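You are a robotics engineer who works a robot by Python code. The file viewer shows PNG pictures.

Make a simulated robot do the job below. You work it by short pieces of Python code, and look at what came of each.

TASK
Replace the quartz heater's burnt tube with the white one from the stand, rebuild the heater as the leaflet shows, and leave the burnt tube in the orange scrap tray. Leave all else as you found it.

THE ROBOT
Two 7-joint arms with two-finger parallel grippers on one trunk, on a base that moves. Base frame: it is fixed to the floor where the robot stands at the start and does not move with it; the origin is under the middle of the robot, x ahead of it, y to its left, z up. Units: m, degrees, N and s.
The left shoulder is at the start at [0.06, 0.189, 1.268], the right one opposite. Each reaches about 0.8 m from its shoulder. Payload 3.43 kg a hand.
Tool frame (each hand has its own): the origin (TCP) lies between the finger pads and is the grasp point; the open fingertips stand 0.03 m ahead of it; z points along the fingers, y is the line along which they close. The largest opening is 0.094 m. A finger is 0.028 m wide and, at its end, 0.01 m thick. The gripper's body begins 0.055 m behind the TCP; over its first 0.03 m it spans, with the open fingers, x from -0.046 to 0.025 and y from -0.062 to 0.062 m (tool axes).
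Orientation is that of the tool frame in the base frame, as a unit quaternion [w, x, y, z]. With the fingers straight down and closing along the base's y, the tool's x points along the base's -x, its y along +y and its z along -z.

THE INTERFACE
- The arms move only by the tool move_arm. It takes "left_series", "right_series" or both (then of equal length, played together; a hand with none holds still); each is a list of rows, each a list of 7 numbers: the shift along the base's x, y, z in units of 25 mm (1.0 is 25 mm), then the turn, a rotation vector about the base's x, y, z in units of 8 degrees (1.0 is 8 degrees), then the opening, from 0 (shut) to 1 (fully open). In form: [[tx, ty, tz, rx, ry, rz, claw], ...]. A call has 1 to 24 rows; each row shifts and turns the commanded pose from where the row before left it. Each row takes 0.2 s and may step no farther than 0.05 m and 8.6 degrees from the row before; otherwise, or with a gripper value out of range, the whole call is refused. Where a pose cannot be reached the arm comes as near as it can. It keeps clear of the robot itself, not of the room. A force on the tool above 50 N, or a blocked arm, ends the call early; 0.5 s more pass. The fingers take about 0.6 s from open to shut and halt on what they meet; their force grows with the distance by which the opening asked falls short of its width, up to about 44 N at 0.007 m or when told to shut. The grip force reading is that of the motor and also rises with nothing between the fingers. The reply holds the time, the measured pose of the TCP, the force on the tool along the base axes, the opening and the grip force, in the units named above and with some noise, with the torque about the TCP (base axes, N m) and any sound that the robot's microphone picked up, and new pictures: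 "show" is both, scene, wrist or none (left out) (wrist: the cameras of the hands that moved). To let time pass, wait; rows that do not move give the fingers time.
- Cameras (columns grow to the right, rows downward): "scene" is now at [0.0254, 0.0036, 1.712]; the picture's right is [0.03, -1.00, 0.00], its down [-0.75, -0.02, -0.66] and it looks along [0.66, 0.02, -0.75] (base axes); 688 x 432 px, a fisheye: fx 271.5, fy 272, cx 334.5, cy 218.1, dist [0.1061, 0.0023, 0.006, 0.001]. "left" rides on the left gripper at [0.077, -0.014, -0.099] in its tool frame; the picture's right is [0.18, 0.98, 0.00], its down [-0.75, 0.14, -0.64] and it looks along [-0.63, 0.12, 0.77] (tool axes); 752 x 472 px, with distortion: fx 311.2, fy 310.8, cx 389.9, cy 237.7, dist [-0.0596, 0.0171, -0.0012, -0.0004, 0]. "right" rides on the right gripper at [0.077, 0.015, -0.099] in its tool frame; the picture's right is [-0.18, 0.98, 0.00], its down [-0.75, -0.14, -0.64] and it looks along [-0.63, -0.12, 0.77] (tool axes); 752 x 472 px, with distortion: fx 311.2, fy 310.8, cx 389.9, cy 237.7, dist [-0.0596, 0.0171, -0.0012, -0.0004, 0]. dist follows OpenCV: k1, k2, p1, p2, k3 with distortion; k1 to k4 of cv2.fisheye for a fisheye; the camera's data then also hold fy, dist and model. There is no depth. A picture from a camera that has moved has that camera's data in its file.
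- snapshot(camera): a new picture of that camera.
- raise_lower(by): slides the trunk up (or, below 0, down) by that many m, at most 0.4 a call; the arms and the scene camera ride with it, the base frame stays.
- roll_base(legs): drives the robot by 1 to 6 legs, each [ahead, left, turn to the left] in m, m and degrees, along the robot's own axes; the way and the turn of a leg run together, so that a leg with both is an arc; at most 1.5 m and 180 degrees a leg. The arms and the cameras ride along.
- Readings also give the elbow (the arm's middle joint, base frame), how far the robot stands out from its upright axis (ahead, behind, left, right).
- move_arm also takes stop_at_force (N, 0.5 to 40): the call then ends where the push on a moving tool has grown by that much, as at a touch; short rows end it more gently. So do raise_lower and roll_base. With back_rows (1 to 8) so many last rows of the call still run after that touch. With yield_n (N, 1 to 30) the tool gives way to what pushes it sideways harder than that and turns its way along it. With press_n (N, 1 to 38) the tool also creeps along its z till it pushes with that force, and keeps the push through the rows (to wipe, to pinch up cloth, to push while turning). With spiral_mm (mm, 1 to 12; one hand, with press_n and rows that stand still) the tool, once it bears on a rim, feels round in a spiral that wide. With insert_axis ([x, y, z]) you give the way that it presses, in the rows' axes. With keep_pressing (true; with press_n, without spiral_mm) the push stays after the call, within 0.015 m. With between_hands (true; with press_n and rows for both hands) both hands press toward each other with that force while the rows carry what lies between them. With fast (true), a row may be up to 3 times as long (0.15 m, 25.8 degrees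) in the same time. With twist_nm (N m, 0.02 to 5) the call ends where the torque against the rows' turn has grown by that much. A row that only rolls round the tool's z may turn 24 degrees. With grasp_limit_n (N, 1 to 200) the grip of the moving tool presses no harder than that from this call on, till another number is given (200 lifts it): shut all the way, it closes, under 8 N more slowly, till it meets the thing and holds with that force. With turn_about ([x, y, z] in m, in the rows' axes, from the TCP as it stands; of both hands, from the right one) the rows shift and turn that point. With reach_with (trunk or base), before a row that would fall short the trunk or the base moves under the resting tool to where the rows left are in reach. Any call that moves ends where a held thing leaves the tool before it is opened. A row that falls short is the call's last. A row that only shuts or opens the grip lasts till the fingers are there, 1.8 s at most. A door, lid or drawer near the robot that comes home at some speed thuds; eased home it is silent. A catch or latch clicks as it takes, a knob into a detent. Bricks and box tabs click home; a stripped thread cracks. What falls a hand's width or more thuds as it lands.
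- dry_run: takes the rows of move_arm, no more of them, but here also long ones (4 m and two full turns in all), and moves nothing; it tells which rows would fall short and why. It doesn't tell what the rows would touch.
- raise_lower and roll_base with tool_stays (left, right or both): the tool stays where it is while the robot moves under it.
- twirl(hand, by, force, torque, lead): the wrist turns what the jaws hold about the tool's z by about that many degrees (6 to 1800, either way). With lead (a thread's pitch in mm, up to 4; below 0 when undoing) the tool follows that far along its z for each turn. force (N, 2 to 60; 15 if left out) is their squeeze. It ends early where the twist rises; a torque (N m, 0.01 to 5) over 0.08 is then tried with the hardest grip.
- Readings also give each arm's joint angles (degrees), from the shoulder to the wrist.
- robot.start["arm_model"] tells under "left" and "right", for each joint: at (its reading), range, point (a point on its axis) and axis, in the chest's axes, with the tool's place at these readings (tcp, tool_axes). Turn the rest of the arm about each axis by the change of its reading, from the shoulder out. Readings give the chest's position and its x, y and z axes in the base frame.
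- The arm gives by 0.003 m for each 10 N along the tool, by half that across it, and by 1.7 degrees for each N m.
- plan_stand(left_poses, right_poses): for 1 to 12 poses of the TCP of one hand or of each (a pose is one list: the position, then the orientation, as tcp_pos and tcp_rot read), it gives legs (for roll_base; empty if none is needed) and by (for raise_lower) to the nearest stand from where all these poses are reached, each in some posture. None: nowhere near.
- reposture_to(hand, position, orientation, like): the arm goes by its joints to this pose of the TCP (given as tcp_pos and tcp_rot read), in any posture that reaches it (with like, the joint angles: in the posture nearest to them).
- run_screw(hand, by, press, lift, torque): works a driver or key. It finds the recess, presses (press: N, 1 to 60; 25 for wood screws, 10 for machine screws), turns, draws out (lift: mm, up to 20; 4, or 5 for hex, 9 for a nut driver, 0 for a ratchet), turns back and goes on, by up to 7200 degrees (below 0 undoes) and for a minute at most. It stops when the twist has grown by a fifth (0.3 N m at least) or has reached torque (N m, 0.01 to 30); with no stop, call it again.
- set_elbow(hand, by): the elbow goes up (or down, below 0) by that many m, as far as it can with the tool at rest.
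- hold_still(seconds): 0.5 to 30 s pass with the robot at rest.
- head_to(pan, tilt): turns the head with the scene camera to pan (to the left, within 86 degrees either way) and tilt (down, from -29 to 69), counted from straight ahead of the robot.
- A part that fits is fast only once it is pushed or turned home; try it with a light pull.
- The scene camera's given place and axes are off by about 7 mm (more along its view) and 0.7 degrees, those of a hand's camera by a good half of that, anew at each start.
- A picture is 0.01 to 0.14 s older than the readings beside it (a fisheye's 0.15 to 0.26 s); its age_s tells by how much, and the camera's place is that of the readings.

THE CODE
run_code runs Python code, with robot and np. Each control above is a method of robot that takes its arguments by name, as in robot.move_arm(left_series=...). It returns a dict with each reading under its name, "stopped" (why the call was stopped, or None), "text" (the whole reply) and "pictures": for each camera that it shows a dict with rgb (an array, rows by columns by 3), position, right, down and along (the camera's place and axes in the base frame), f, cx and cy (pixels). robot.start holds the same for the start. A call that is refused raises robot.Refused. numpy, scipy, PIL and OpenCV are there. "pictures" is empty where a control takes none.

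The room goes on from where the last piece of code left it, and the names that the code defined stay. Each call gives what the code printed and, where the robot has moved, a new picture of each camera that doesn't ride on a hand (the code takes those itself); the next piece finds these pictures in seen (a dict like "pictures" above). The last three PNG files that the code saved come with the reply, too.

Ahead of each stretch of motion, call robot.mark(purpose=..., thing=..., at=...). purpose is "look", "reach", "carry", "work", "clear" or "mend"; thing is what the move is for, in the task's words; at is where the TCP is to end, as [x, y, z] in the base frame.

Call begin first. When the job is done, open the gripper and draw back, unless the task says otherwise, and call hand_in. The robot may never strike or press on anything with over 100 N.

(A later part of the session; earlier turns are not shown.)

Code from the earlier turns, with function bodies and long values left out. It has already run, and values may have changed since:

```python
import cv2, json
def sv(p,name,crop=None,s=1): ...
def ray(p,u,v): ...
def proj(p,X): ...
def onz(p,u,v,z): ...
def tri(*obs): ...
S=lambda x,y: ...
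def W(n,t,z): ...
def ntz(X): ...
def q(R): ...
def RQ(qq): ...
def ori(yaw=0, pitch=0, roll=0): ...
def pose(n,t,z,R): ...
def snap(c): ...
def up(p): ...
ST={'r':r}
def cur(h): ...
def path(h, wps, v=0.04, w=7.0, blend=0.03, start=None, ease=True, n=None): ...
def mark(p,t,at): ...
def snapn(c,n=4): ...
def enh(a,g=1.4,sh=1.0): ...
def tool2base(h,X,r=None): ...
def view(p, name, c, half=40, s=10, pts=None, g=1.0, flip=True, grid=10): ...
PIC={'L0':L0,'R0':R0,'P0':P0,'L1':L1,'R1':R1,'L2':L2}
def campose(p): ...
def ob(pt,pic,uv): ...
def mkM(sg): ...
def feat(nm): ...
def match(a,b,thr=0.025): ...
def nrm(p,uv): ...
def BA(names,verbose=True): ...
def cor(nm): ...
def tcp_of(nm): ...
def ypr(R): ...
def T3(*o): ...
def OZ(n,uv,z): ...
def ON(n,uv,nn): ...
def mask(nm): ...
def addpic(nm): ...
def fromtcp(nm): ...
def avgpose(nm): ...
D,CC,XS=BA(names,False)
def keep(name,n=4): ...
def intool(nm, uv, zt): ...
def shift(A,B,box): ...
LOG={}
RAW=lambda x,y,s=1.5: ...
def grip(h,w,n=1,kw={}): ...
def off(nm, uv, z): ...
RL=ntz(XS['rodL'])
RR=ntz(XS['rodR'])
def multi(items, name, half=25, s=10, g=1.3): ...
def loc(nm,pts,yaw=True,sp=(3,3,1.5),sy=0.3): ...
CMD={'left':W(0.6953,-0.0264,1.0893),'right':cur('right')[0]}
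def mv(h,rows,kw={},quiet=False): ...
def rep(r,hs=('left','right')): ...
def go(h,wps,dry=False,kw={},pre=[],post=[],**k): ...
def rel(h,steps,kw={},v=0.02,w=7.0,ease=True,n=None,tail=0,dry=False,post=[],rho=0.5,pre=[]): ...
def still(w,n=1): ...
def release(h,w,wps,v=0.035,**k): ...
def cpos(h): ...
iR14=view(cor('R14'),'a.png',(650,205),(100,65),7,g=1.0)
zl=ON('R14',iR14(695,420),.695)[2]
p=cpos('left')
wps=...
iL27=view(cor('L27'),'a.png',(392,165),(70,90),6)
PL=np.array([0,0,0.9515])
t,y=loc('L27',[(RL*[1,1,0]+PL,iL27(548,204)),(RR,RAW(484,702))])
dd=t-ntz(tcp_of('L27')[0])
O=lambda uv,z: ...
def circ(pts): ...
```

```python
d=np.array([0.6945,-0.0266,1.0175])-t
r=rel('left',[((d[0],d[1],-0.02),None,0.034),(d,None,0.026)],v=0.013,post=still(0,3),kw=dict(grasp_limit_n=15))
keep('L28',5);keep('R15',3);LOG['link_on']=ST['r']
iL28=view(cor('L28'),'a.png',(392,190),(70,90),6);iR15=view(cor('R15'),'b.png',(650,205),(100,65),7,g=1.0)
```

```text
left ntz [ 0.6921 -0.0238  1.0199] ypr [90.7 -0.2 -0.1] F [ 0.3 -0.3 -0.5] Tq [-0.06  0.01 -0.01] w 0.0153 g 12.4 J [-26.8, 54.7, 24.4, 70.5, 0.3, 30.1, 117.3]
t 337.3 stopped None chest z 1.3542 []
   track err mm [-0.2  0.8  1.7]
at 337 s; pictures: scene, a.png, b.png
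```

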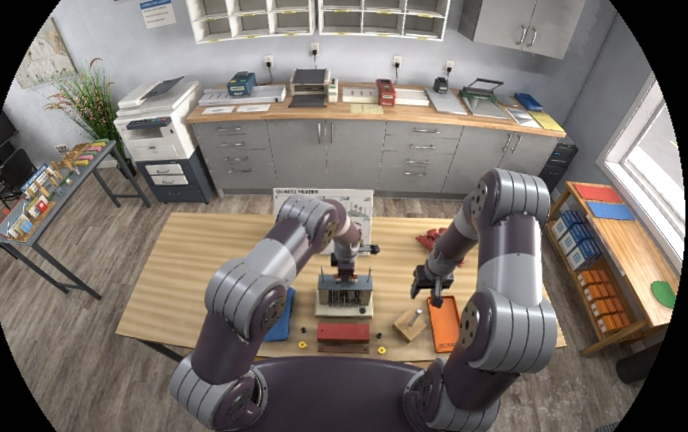

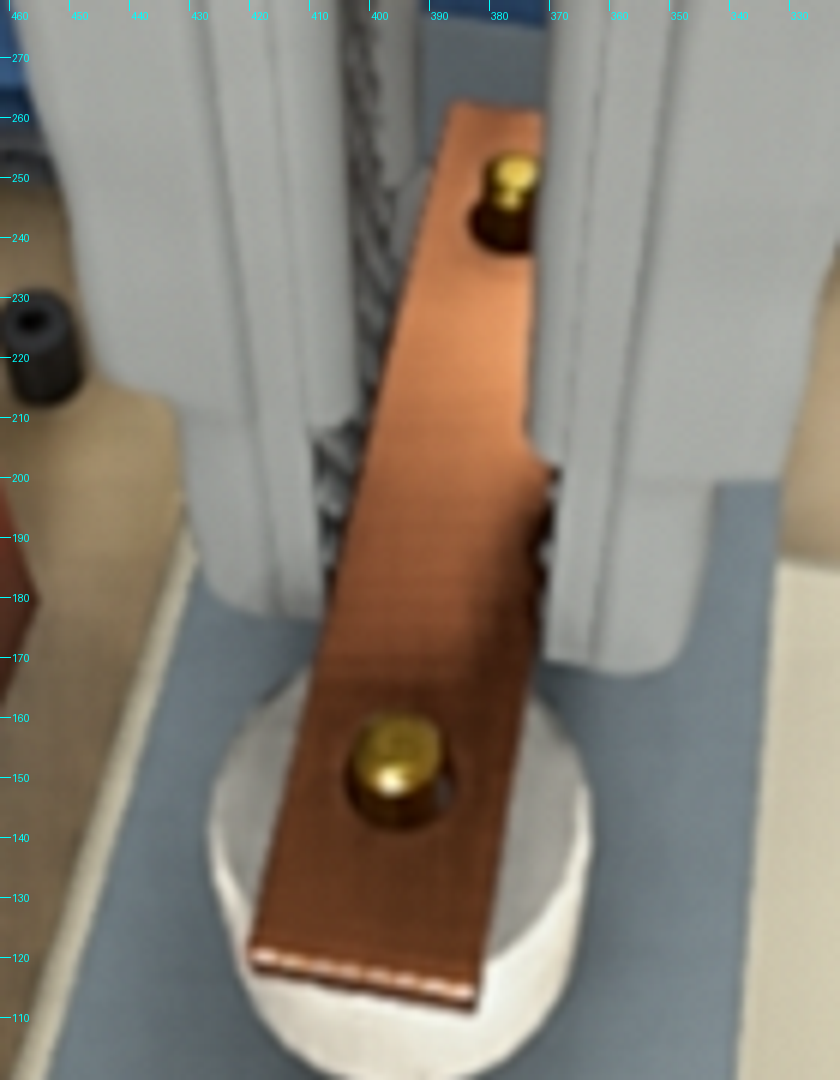

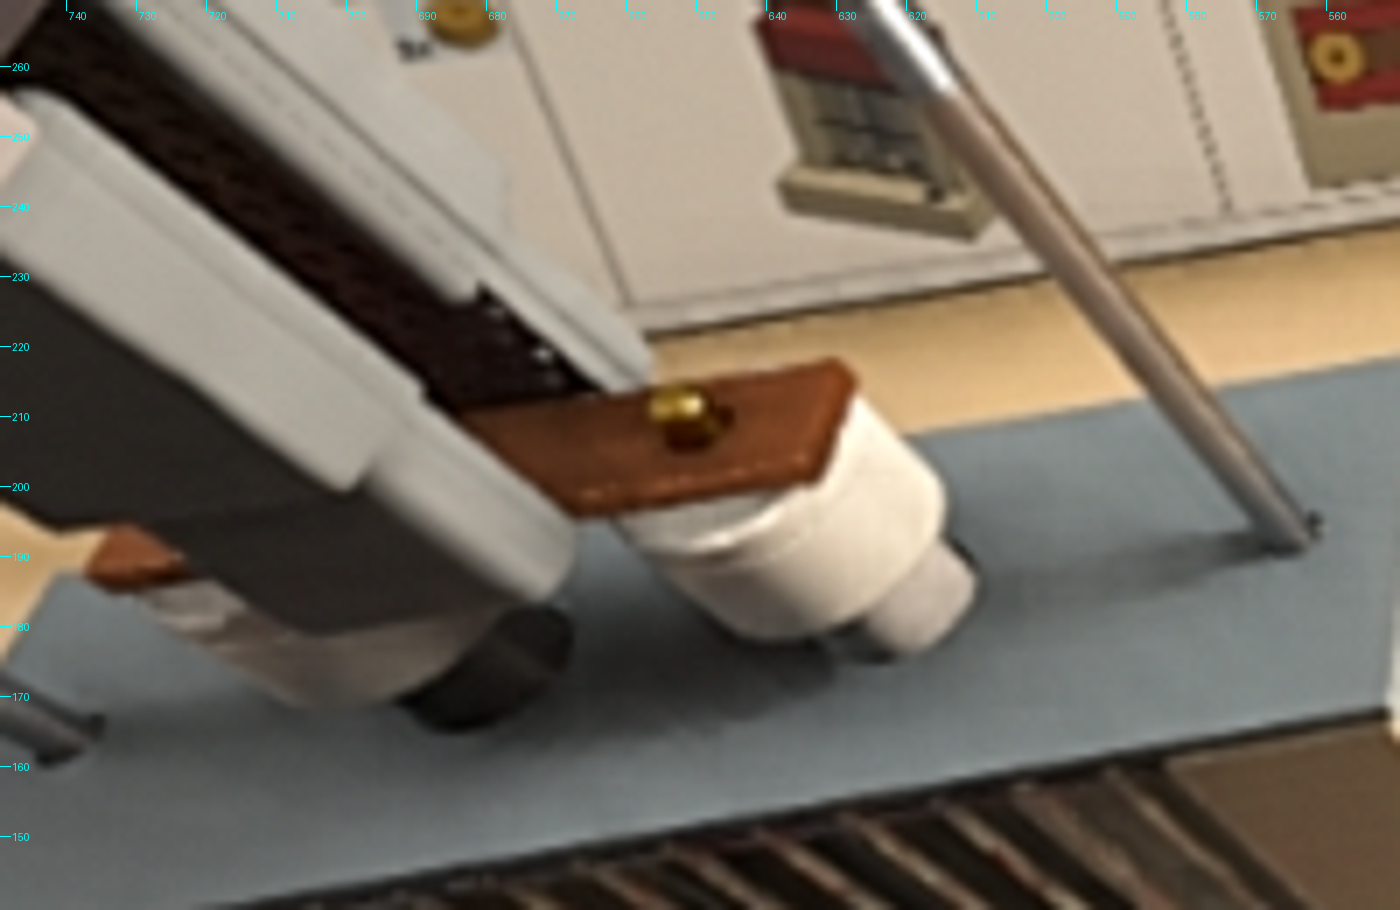

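```python
mark('carry','copper link',(0.63,0.24,1.06))
r=rel('left',[((0,0,0.018),None,None)],v=0.005,rho=1,kw=dict(stop_at_force=5),ease=False)
keep('L29',5);keep('R16',3);LOG['link_up']=ST['r']
iL29=view(cor('L29'),'a.png',(392,190),(70,90),6);iR16=view(cor('R16'),'b.png',(650,205),(100,65),7,g=1.0)
```

```text
left ntz [ 0.6918 -0.0228  1.0349] ypr [90.5 -0.2 -0.1] F [ 0.1  0.7 -1. ] Tq [ 0.   -0.02  0.05] w 0.0153 g 11.9 J [-26.8, 52.0, 24.3, 72.2, 0.2, 31.2, 117.3]
t 338.5 stopped None chest z 1.3542 []
   track err mm [-0.5  1.8 -1.3]
at 339 s; pictures: scene, a.png, b.png
```

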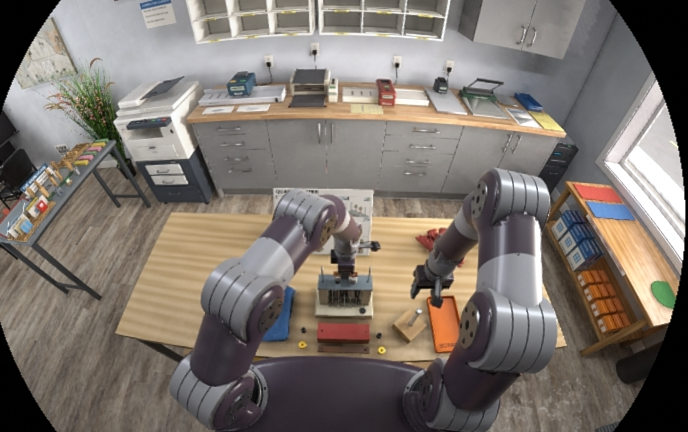

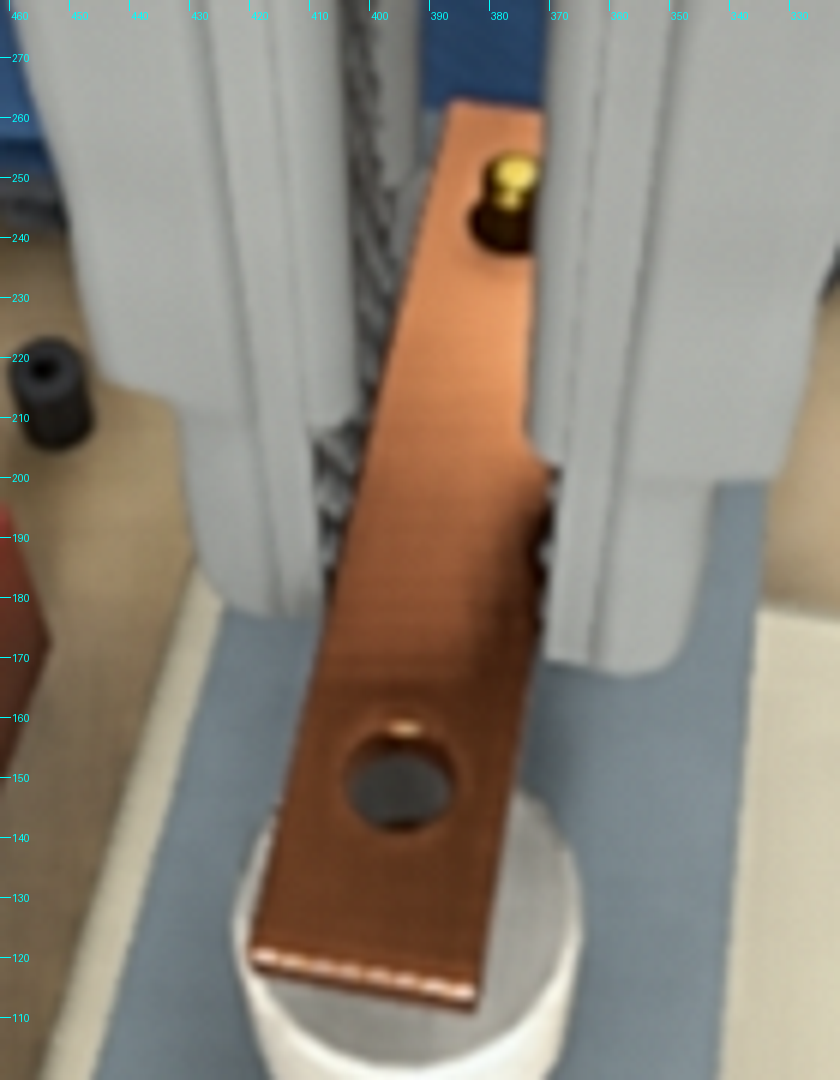

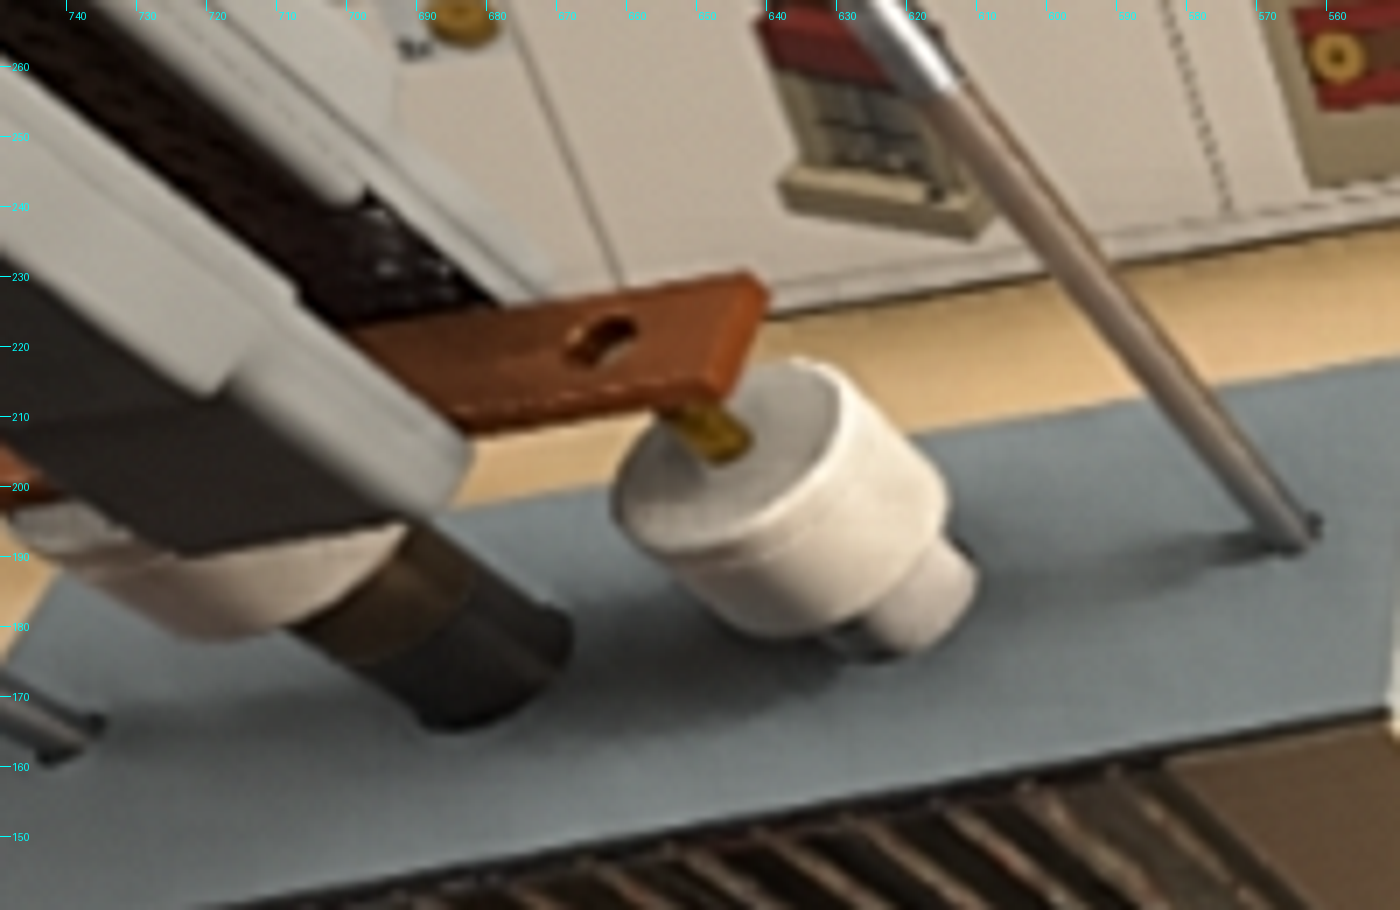

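```python
for zt in (0.022,0.024,0.026,0.028):
    a=intool('L29',iL29(401,783),zt);b=intool('L29',iL29(508,222),zt);c=intool('L29',iL29(253,949),zt);e=intool('L29',iL29(477,986),zt);f=intool('L29',iL29(451,100),zt)
    print(zt,a,b,'holes',np.linalg.norm(a-b).round(4),'w',np.linalg.norm(c-e).round(4),'len',np.linalg.norm(c-f).round(4))
print('tips',intool('L29',iL29(325,620),0.0293),intool('L29',iL29(547,660),0.0293))
for nm,uv in dict(pinbase=(725,445),capfront=(690,548),linkTop=(712,378),linkBot=(722,403)).items(): print(nm,ON('R16',iR16(*uv),0.695 if nm=='pinbase' else .6875 if 'link' in nm else .683))
print(ntz(tcp_of('L28')[0]),ntz(tcp_of('L29')[0]))
```

```text
0.022 [ 0.028  -0.0003  0.022 ] [-0.0234  0.0002  0.022 ] holes 0.0515 w 0.0147 len 0.078
0.024 [ 0.0272 -0.0001  0.024 ] [-0.0251  0.0004  0.024 ] holes 0.0523 w 0.0149 len 0.0793
0.026 [0.0263 0.0001 0.026 ] [-0.0269  0.0006  0.026 ] holes 0.0532 w 0.0152 len 0.0805
0.028 [0.0255 0.0003 0.028 ] [-0.0286  0.0008  0.028 ] holes 0.054 w 0.0154 len 0.0818
tips [0.0129 0.0087 0.0293] [ 0.0132 -0.0087  0.0293]
pinbase [ 0.695  -0.0504  0.9879]
capfront [ 0.683  -0.0479  0.9841]
linkTop [ 0.6875 -0.0639  1.0082]
linkBot [ 0.6875 -0.0623  1.0038]
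[ 0.6922 -0.0237  1.0192] [ 0.6921 -0.0231  1.0359]
at 339 s; pictures: none, as the robot has not moved
```

```python
mark('mend','copper link',(0.6922,-0.024,1.02))
r=rel('left',[((0,-0.0004,-0.018),None,None)],v=0.003,rho=1,kw=dict(stop_at_force=3),ease=False)
keep('L30',4);keep('R17',3)
iL30=view(cor('L30'),'a.png',(392,190),(70,90),6);iR17=view(cor('R17'),'b.png',(650,205),(100,65),7,g=1.0)
```

```text
left ntz [ 0.6926 -0.0252  1.0181] ypr [90.7 -0.2 -0.3] F [ 0.3 -0.3  1.9] Tq [-0.13 -0.02  0.  ] w 0.0153 g 12.3 J [-26.9, 54.7, 24.5, 70.5, 0.3, 29.9, 117.3]
t 340.5 stopped None chest z 1.3542 []
   track err mm [ 0.3 -0.2 -0.1]
at 341 s; pictures: scene, a.png, b.png
```

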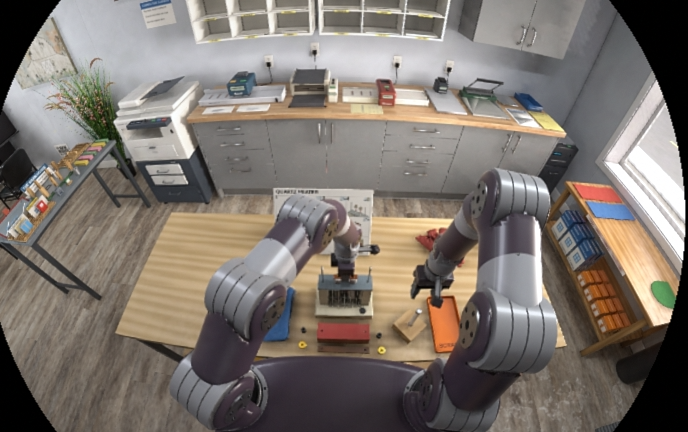

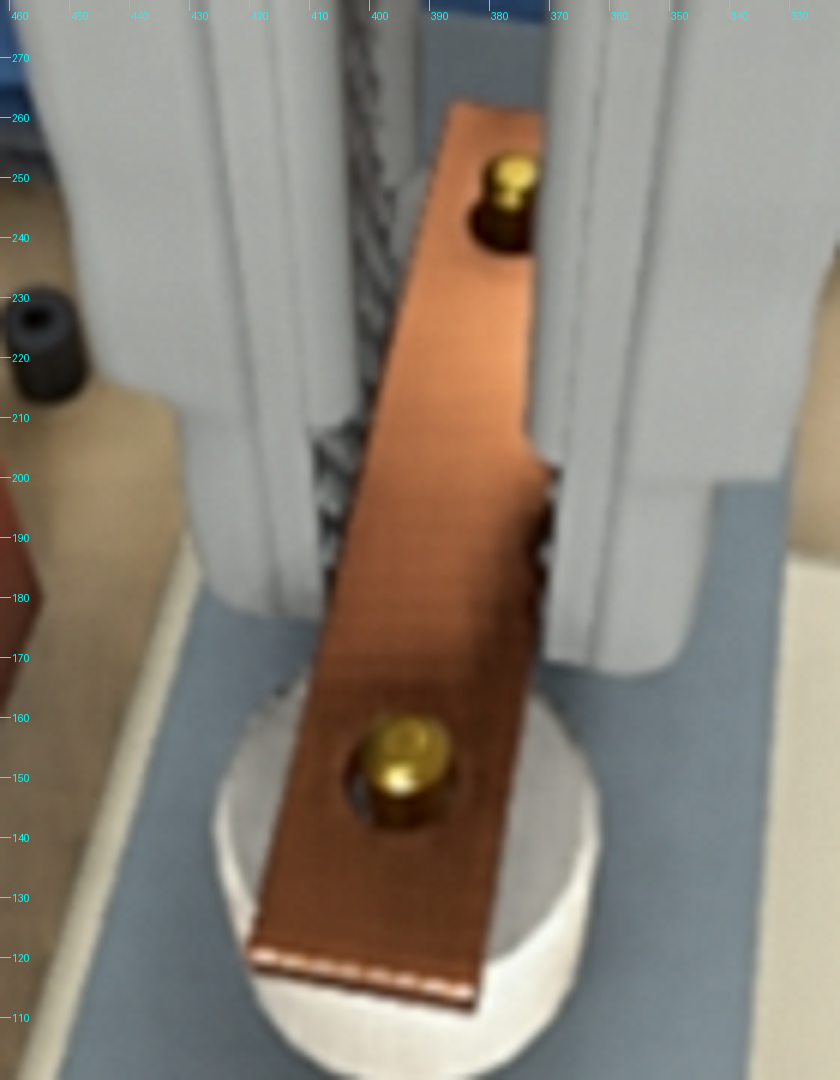

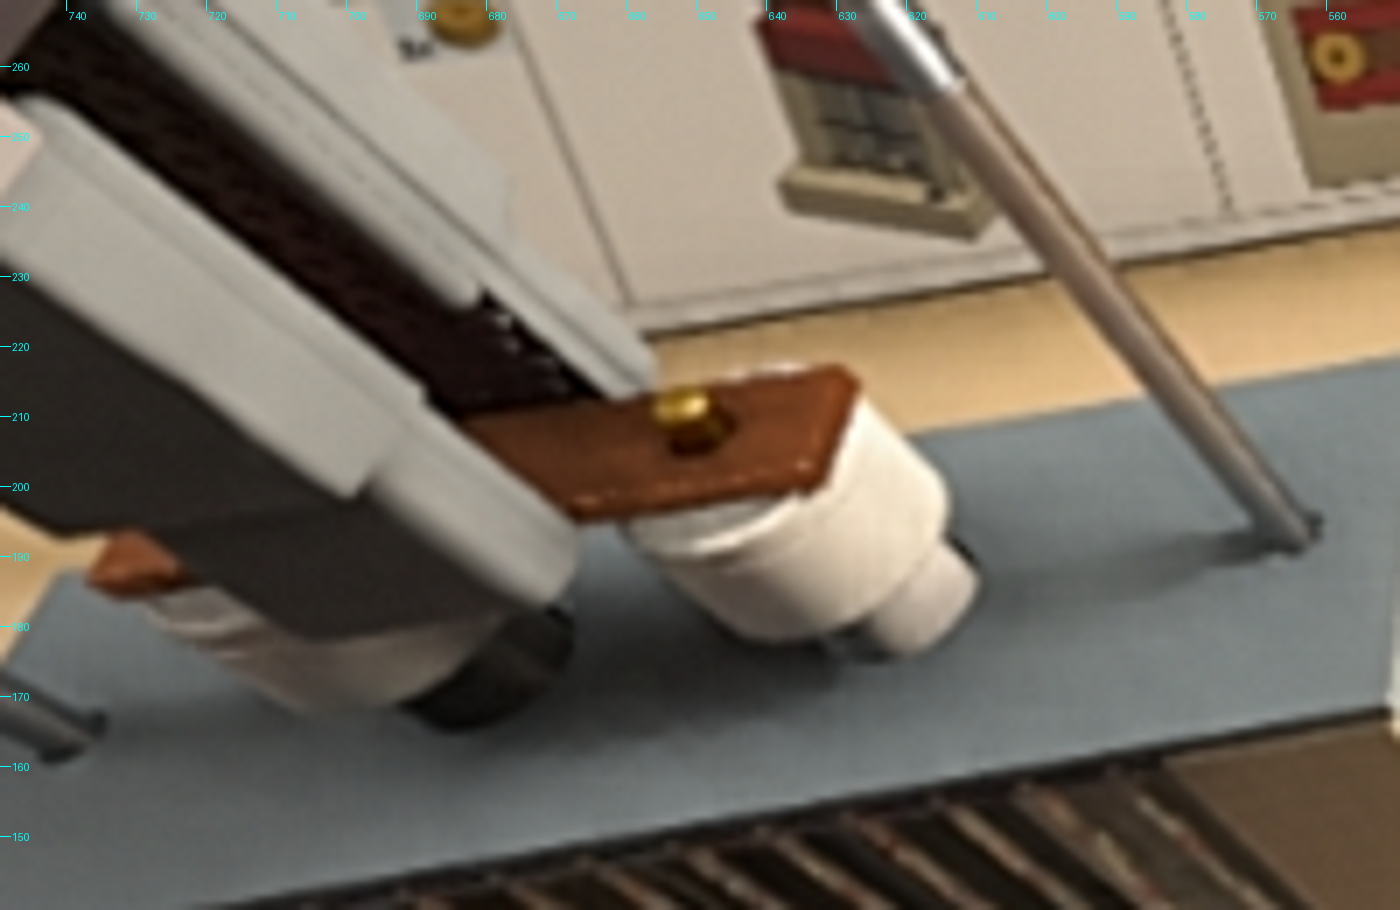

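```python
r=rel('left',[((0.0004,-0.0006,0.0024),None,0.021)],pre=still(0.021),n=2,rho=1)
keep('L31',4)
iL31=view(cor('L31'),'a.png',(392,190),(70,90),6)
def track(A,B,box,mode=cv2.MOTION_TRANSLATION):
    x0,y0,x1,y1=box;a=cv2.cvtColor(PIC[A]['rgb'],cv2.COLOR_RGB2GRAY).astype(np.float32);b=cv2.cvtColor(PIC[B]['rgb'],cv2.COLOR_RGB2GRAY).astype(np.float32)
    tp=a[y0:y1,x0:x1];S_=25;ys,xs=max(0,y0-S_),max(0,x0-S_);res=cv2.matchTemplate(b[ys:y1+S_,xs:x1+S_],tp,cv2.TM_CCOEFF_NORMED);_,m,_,l=cv2.minMaxLoc(res)
    Wm=np.array([[1,0,xs+l[0]],[0,1,ys+l[1]]],np.float32)
    cc,Wm=cv2.findTransformECC(tp,b,Wm,mode,(3,100,1e-6),None,1);return (Wm[:,2]-[x0,y0]).round(2),round(cc,3)
print(track('L30','L31',(378,108,424,126)),track('L30','L31',(372,255,392,268)))
```

```text
left ntz [ 0.6926 -0.0244  1.0208] ypr [90.7 -0.1  0.1] F [ 0.4 -0.8 -0.7] Tq [-0.   -0.01  0.01] w 0.0216 g 0.0 J [-26.9, 54.7, 24.2, 70.3, 0.3, 30.6, 117.4]
t 342.2 stopped None chest z 1.3542 []
   track err mm [-0.1  1.2  0.2]
(array([-0.23,  0.46]), 0.992) (array([ 0.19, -1.01]), 0.869)
at 342 s; pictures: scene, a.png
```

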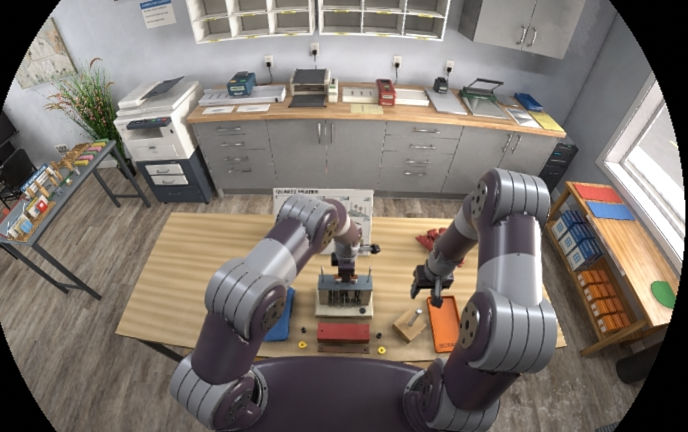

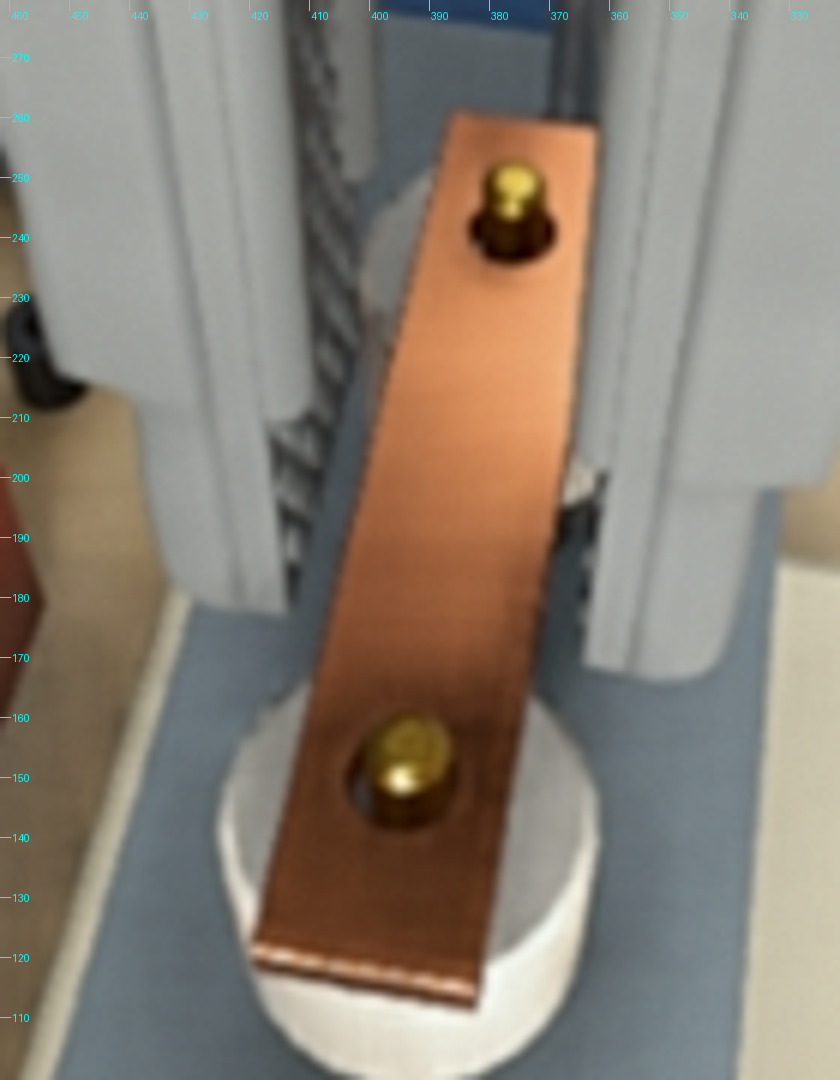

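```python
mv('left',still(0,2),dict(grasp_limit_n=15));keep('L32',4);LOG['link_on']=ST['r']
mark('carry','copper link',(0.63,0.24,1.06))
r=rel('left',[((0,0,0.014),None,None)],v=0.005,rho=1,kw=dict(stop_at_force=5),ease=False)
keep('L33',5);keep('R18',3);LOG['link_up']=ST['r']
iL33=view(cor('L33'),'a.png',(392,190),(70,90),6);iR18=view(cor('R18'),'b.png',(650,205),(100,65),7,g=1.0)
```

```text
left ntz [ 0.6924 -0.0244  1.0208] ypr [90.5 -0.  -0.2] F [ 1.1 -0.1  0.1] Tq [0.02 0.02 0.  ] w 0.0153 g 12.8 J [-27.0, 54.6, 24.3, 70.4, -0.1, 30.4, 117.8]
t 343.1 stopped None chest z 1.3542 []
   track err mm [-0.3  1.1  0.2]
left ntz [ 0.6932 -0.0236  1.035 ] ypr [90.6 -0.  -0.2] F [-0.2  1.3 -1. ] Tq [ 0.02 -0.05 -0.03] w 0.0152 g 12.9 J [-26.9, 52.6, 24.1, 71.6, -0.1, 31.6, 117.7]
t 344.2 stopped None chest z 1.3542 []
   track err mm [0.5 2.  0.4]
at 344 s; pictures: scene, a.png, b.png
```

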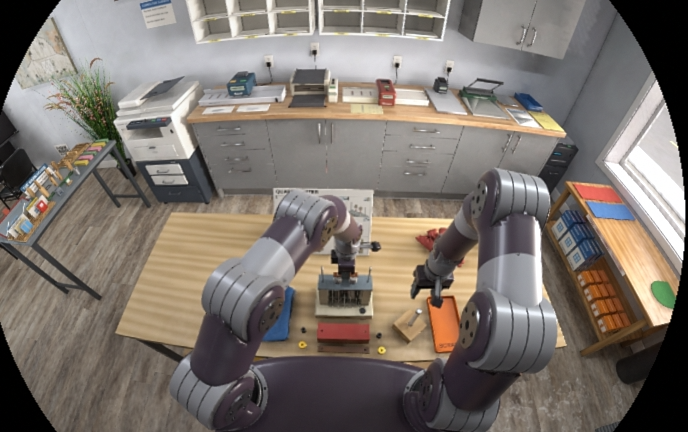

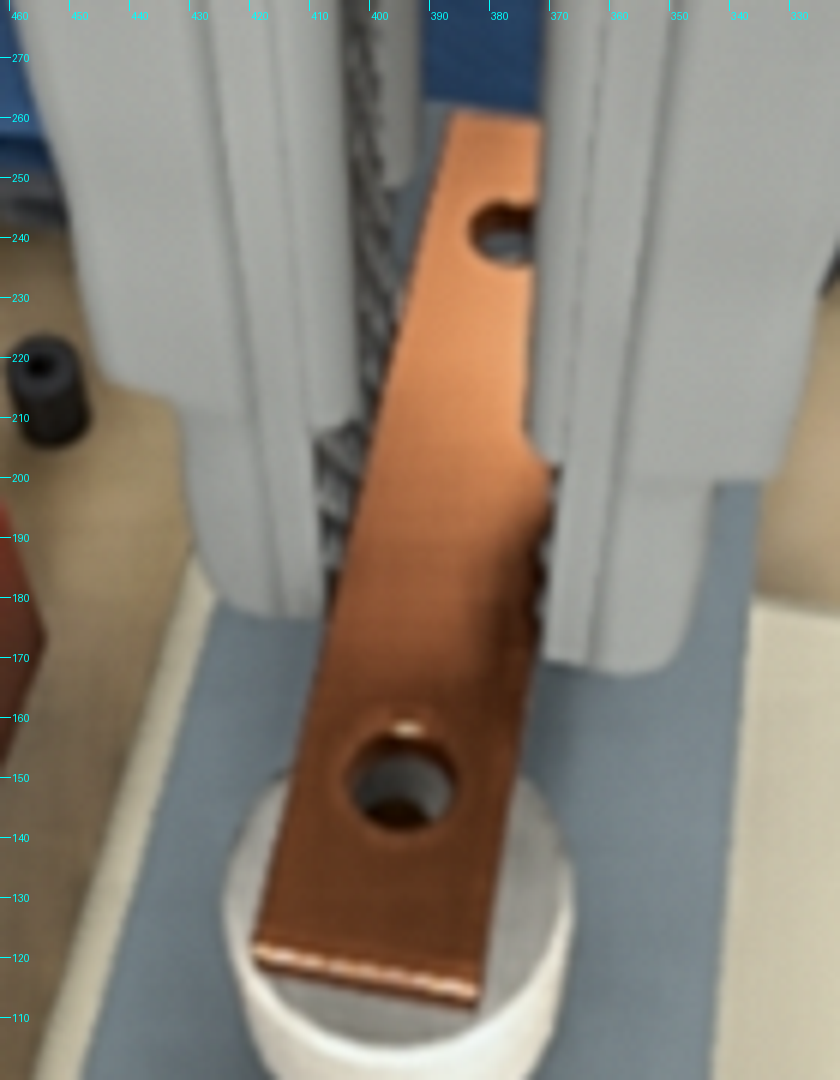

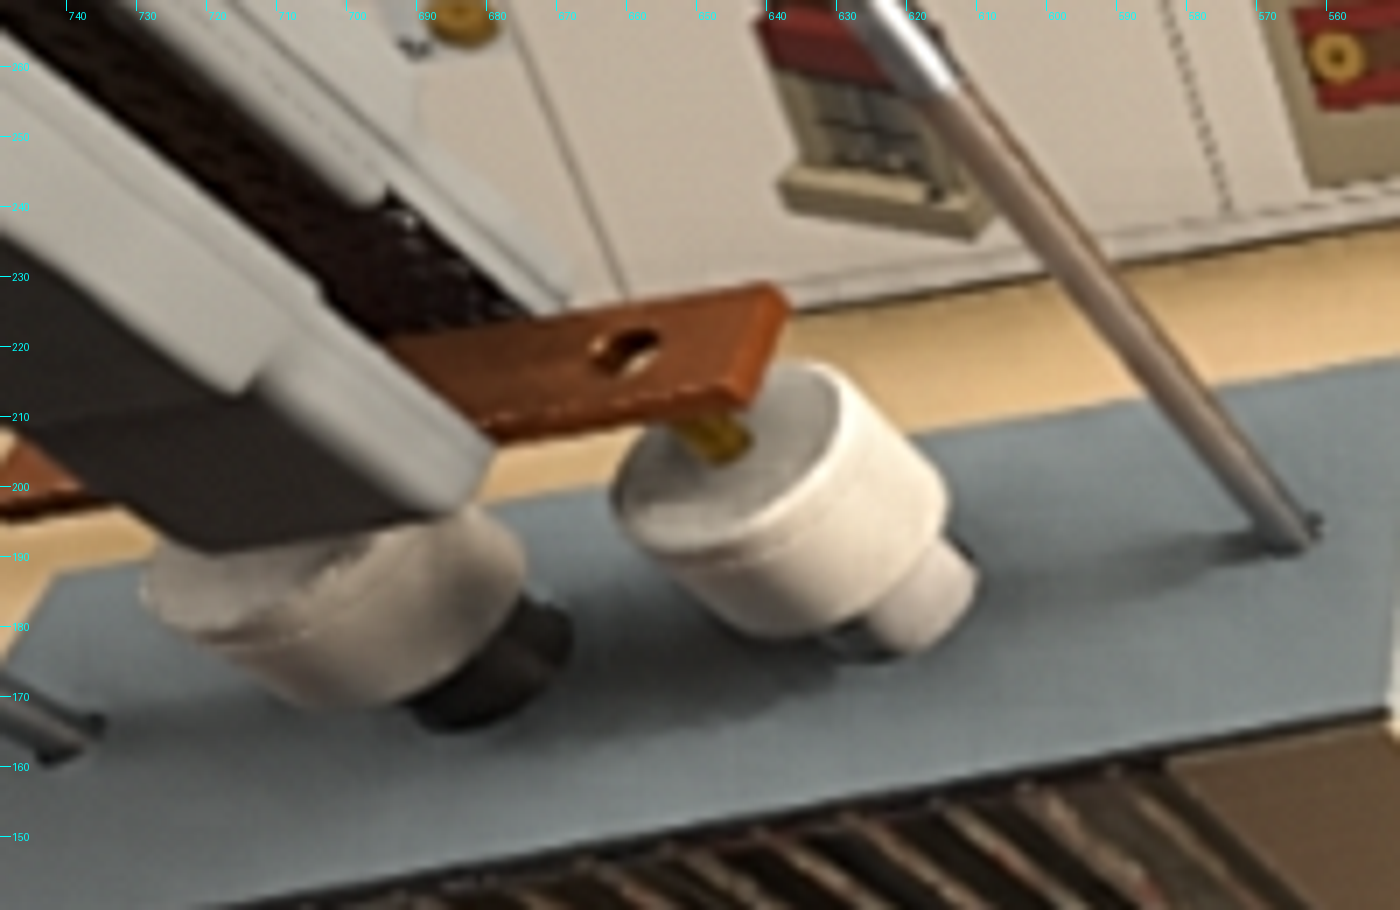

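```python
go('left',[((0.675,-0.02,1.065),None,None,0.02),((0.635,0.03,1.085),),((0.62,0.13,1.085),),((0.62,0.25,1.07),)],v=0.032)
keep('L34',2);print(track('L33','L34',(385,165,402,235)))
CMD['right']=cur('right')[0]
CL=np.array([0.6942,-0.0003,0.9885]);CR=np.array([0.6949,-0.0526,0.9885])
mark('reach','left cap',(CL[0],CL[1],1.002))
wps=[((0.63,-0.12,1.115),ori(-28),0.045),((0.675,-0.02,1.10),ori(-50)),((0.6935,0.0005,1.05),ori(-55),0.04,0.02)]
go('right',wps+[((0.6935,0.0005,0.985),),((0.6935,0.0005,1.15),)],dry=True);go('right',wps)
keep('R19',5);sv(up(PIC['R19']),'b.png',s=1.5);iR19=view(cor('R19'),'a.png',(400,165),(130,85),5,g=1.0)
```

```text
left ntz [0.6201 0.2498 1.0694] ypr [90.6 -0.  -0.2] F [-0.3 -0.1 -0.8] Tq [0.   0.   0.01] w 0.0152 g 12.5 J [10.9, 29.2, 36.4, 98.6, 0.2, 15.7, 79.6]
t 348.0 stopped None chest z 1.3526 []
   track err mm [ 0.1 -0.2 -0.6]
(array([0.23, 0.  ]), 0.973)
18 every row is in reach
right ntz [0.6939 0.0005 1.0522] ypr [-55.   -0.1  -0.2] F [ 0.2 -0.3  0.2] Tq [-0.01 -0.01 -0.04] w 0.0405 g 0.0 J [-25.0, 48.7, 25.2, 74.1, 0.1, 32.0, 79.8]
t 351.4 stopped None chest z 1.3517 []
   track err mm [ 0.4 -0.   2.2]
at 351 s; pictures: scene, b.png, a.png
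```

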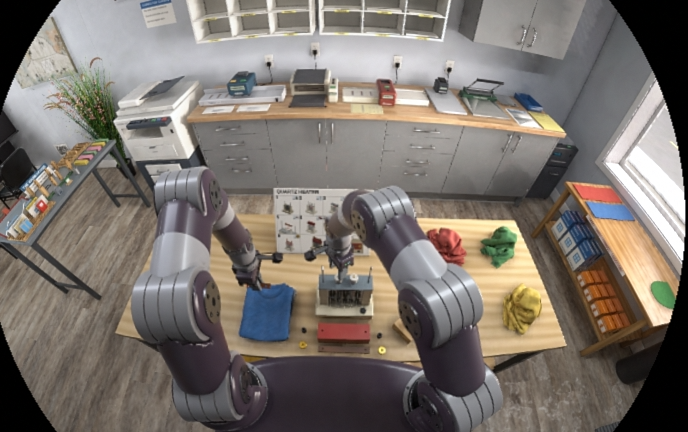

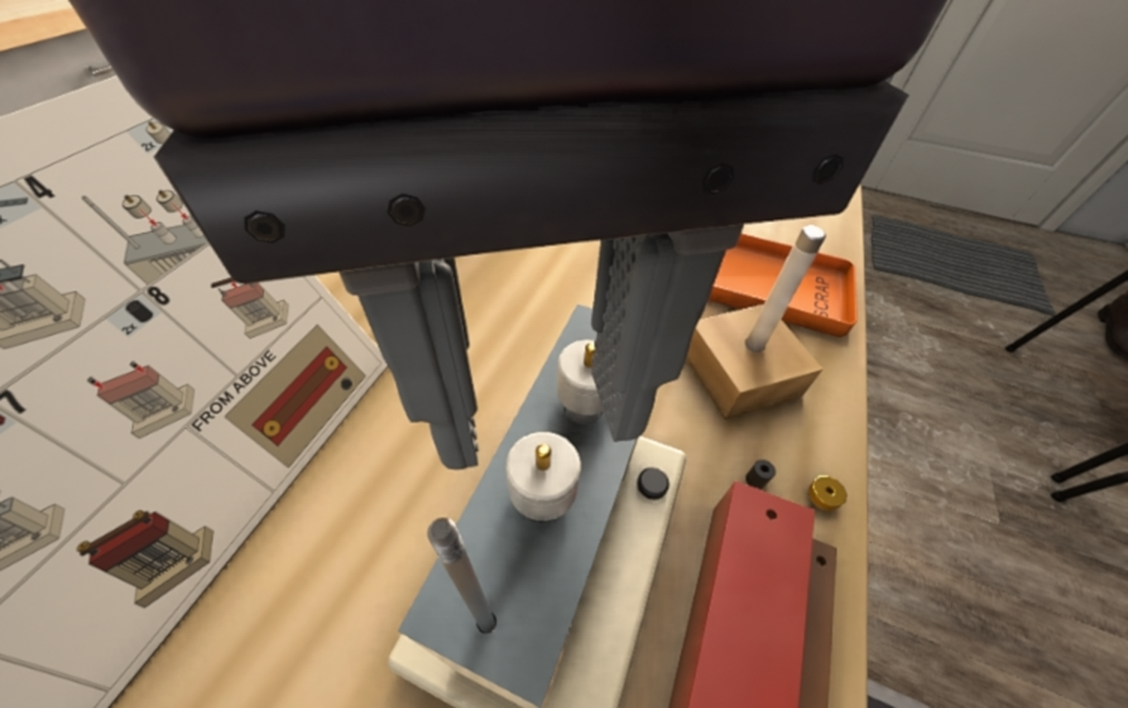

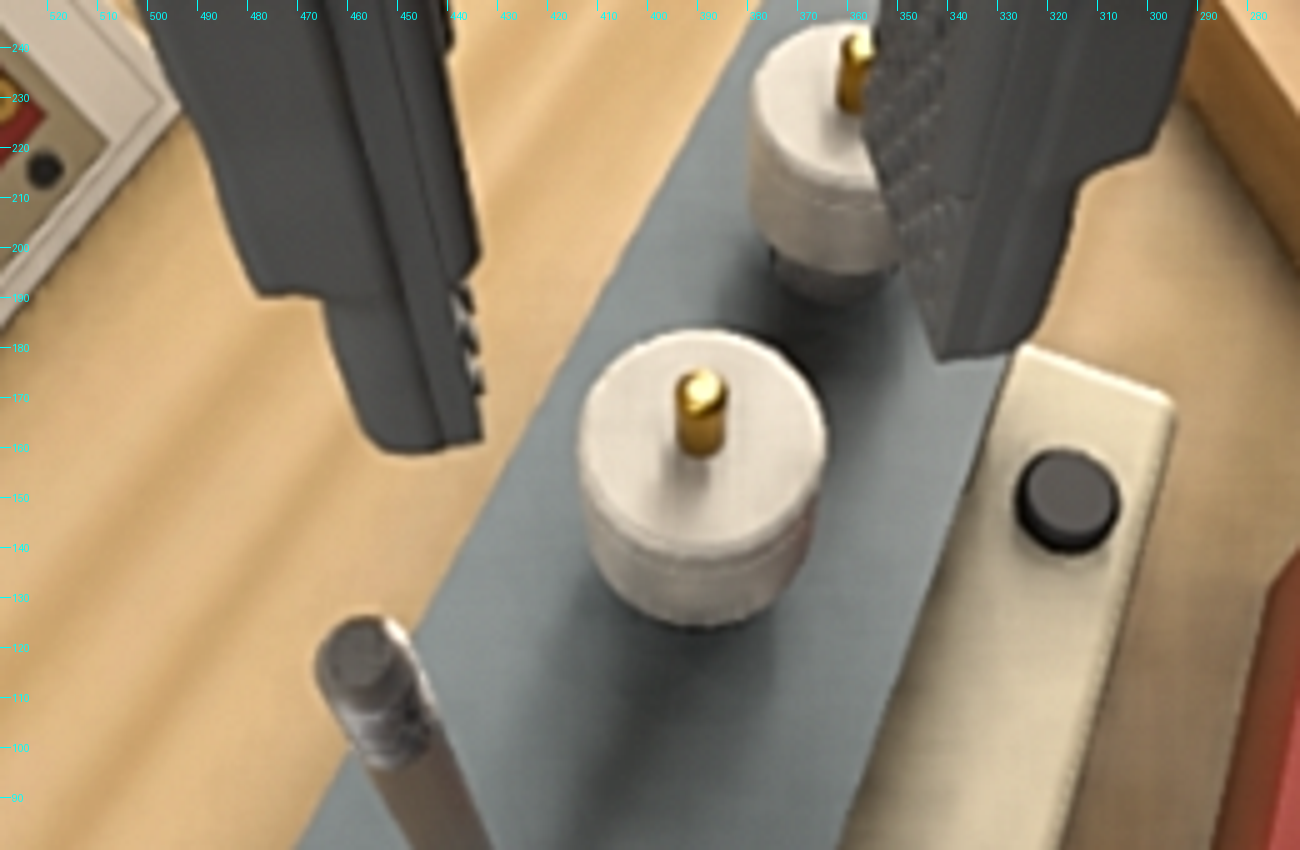

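```python
KN=ntz(XS['knob'])
t,y=loc('R19',[(RL,iR19(361,657)),(RL*[1,1,0]+PL,RAW(486,623)),(KN,iR19(1068,492))])
dd=t-ntz(tcp_of('R19')[0]);O=lambda uv,z:OZ('R19',iR19(*uv),z-dd[2])+dd
cc=circ([O(uv,0.9885) for uv in ((580,450),(605,375),(700,329),(795,372),(828,445),(795,520),(700,557),(610,520))]);print(cc,O((701,388),0.998),O((701,438),0.9885))
d=np.array([*cc[0],1.002])-t
r=rel('right',[((d[0],d[1],-0.02),None,0.04),(d,None,0.037)],v=0.013,post=still(0,3),kw=dict(grasp_limit_n=12))
keep('R20',4);LOG['cap_on']=ST['r'];iR20=view(cor('R20'),'a.png',(400,205),(130,85),5,g=1.0)
```

```text
loc R19 corr mm/deg [1.05 0.97 0.22 0.01] res px [ 0.4  0.1 -0.8 -0.   0.3 -0.3] tcp [0.6947 0.0012 1.0526] ypr [-55.0164  -0.08    -0.09  ]
(array([ 0.6935, -0.    ]), np.float64(0.013939449219683535)) [ 0.6942 -0.0011  0.998 ] [ 0.6937 -0.      0.9885]
right ntz [ 0.6916 -0.001   1.001 ] ypr [-55.  -0.   0.] F [ 0.8 -0.5 -1. ] Tq [ 0.01 -0.01  0.03] w 0.0272 g 9.6 J [-25.0, 55.9, 26.1, 69.8, 0.0, 28.1, 79.8]
t 354.4 stopped None chest z 1.3517 []
   track err mm [-0.9 -0.3  0.5]
at 354 s; pictures: scene, a.png
```

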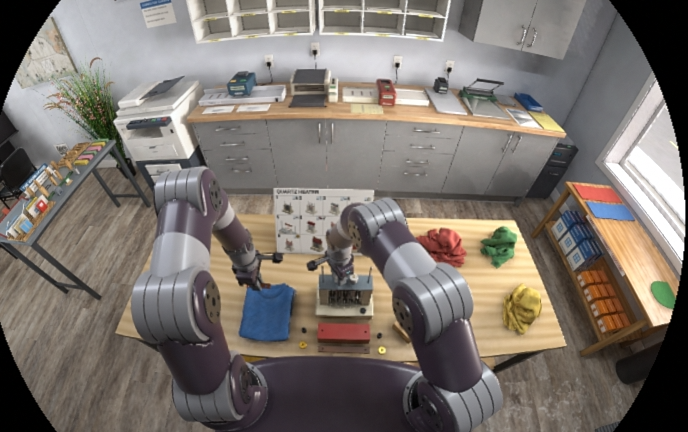

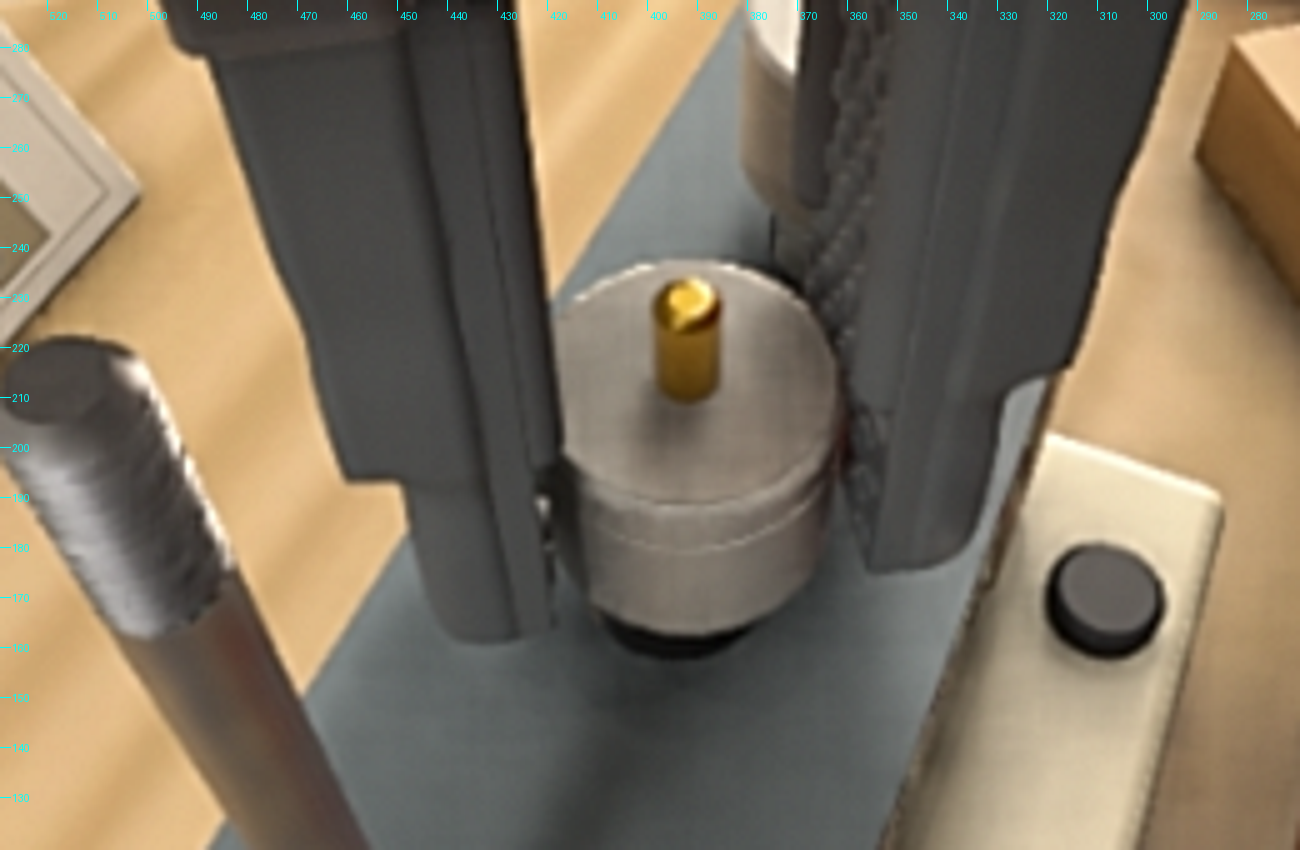

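```python
mark('carry','left cap',(0.715,-0.25,0.805))
p=cpos('right')
wps=[(p+[0,0,0.025],None,None,0.01),(p+[0,-0.005,0.085],None,None,0.03),((0.70,-0.06,1.115),),((0.705,-0.16,1.11),),((0.715,-0.235,1.05),),((0.715,-0.25,0.95),),((0.715,-0.25,0.82),)]
go('right',wps,dry=True);go('right',wps)
keep('R21',2);sv(up(PIC['R21']),'b.png',s=1.5)
r=rel('right',[((0,0,-0.025),None,None)],kw=dict(stop_at_force=2.5),v=0.004,ease=False,rho=1)
keep('R22',3);LOG['cap_tab']=ST['r'];iR22=view(cor('R22'),'a.png',(400,205),(130,85),5,g=1.0)
```

```text
19 every row is in reach
right ntz [ 0.7146 -0.2515  0.8195] ypr [-55.   -0.1  -0. ] F [-0.3  0.7 -0.6] Tq [-0.06  0.02  0.04] w 0.0272 g 9.1 J [7.7, 91.4, 20.4, 43.7, 0.2, 24.5, 47.0]
t 359.2 stopped None chest z 1.353 []
   track err mm [-0.4 -1.5 -0.5]
right ntz [ 0.715  -0.2506  0.8027] ypr [-55.   -0.1  -0. ] F [0.5 0.  0.1] Tq [ 0.02 -0.05  0.01] w 0.0272 g 9.1 J [7.6, 96.7, 17.8, 39.5, 0.2, 25.9, 47.1]
t 361.1 stopped stopped in row 7 (right hand): the force on the tool changed by as much as was asked; the commanded pose now lies on the row's line, as far along as the tool got chest z 1.3529 []
   track err mm [0. 0. 0.]
at 361 s; pictures: scene, b.png, a.png
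```

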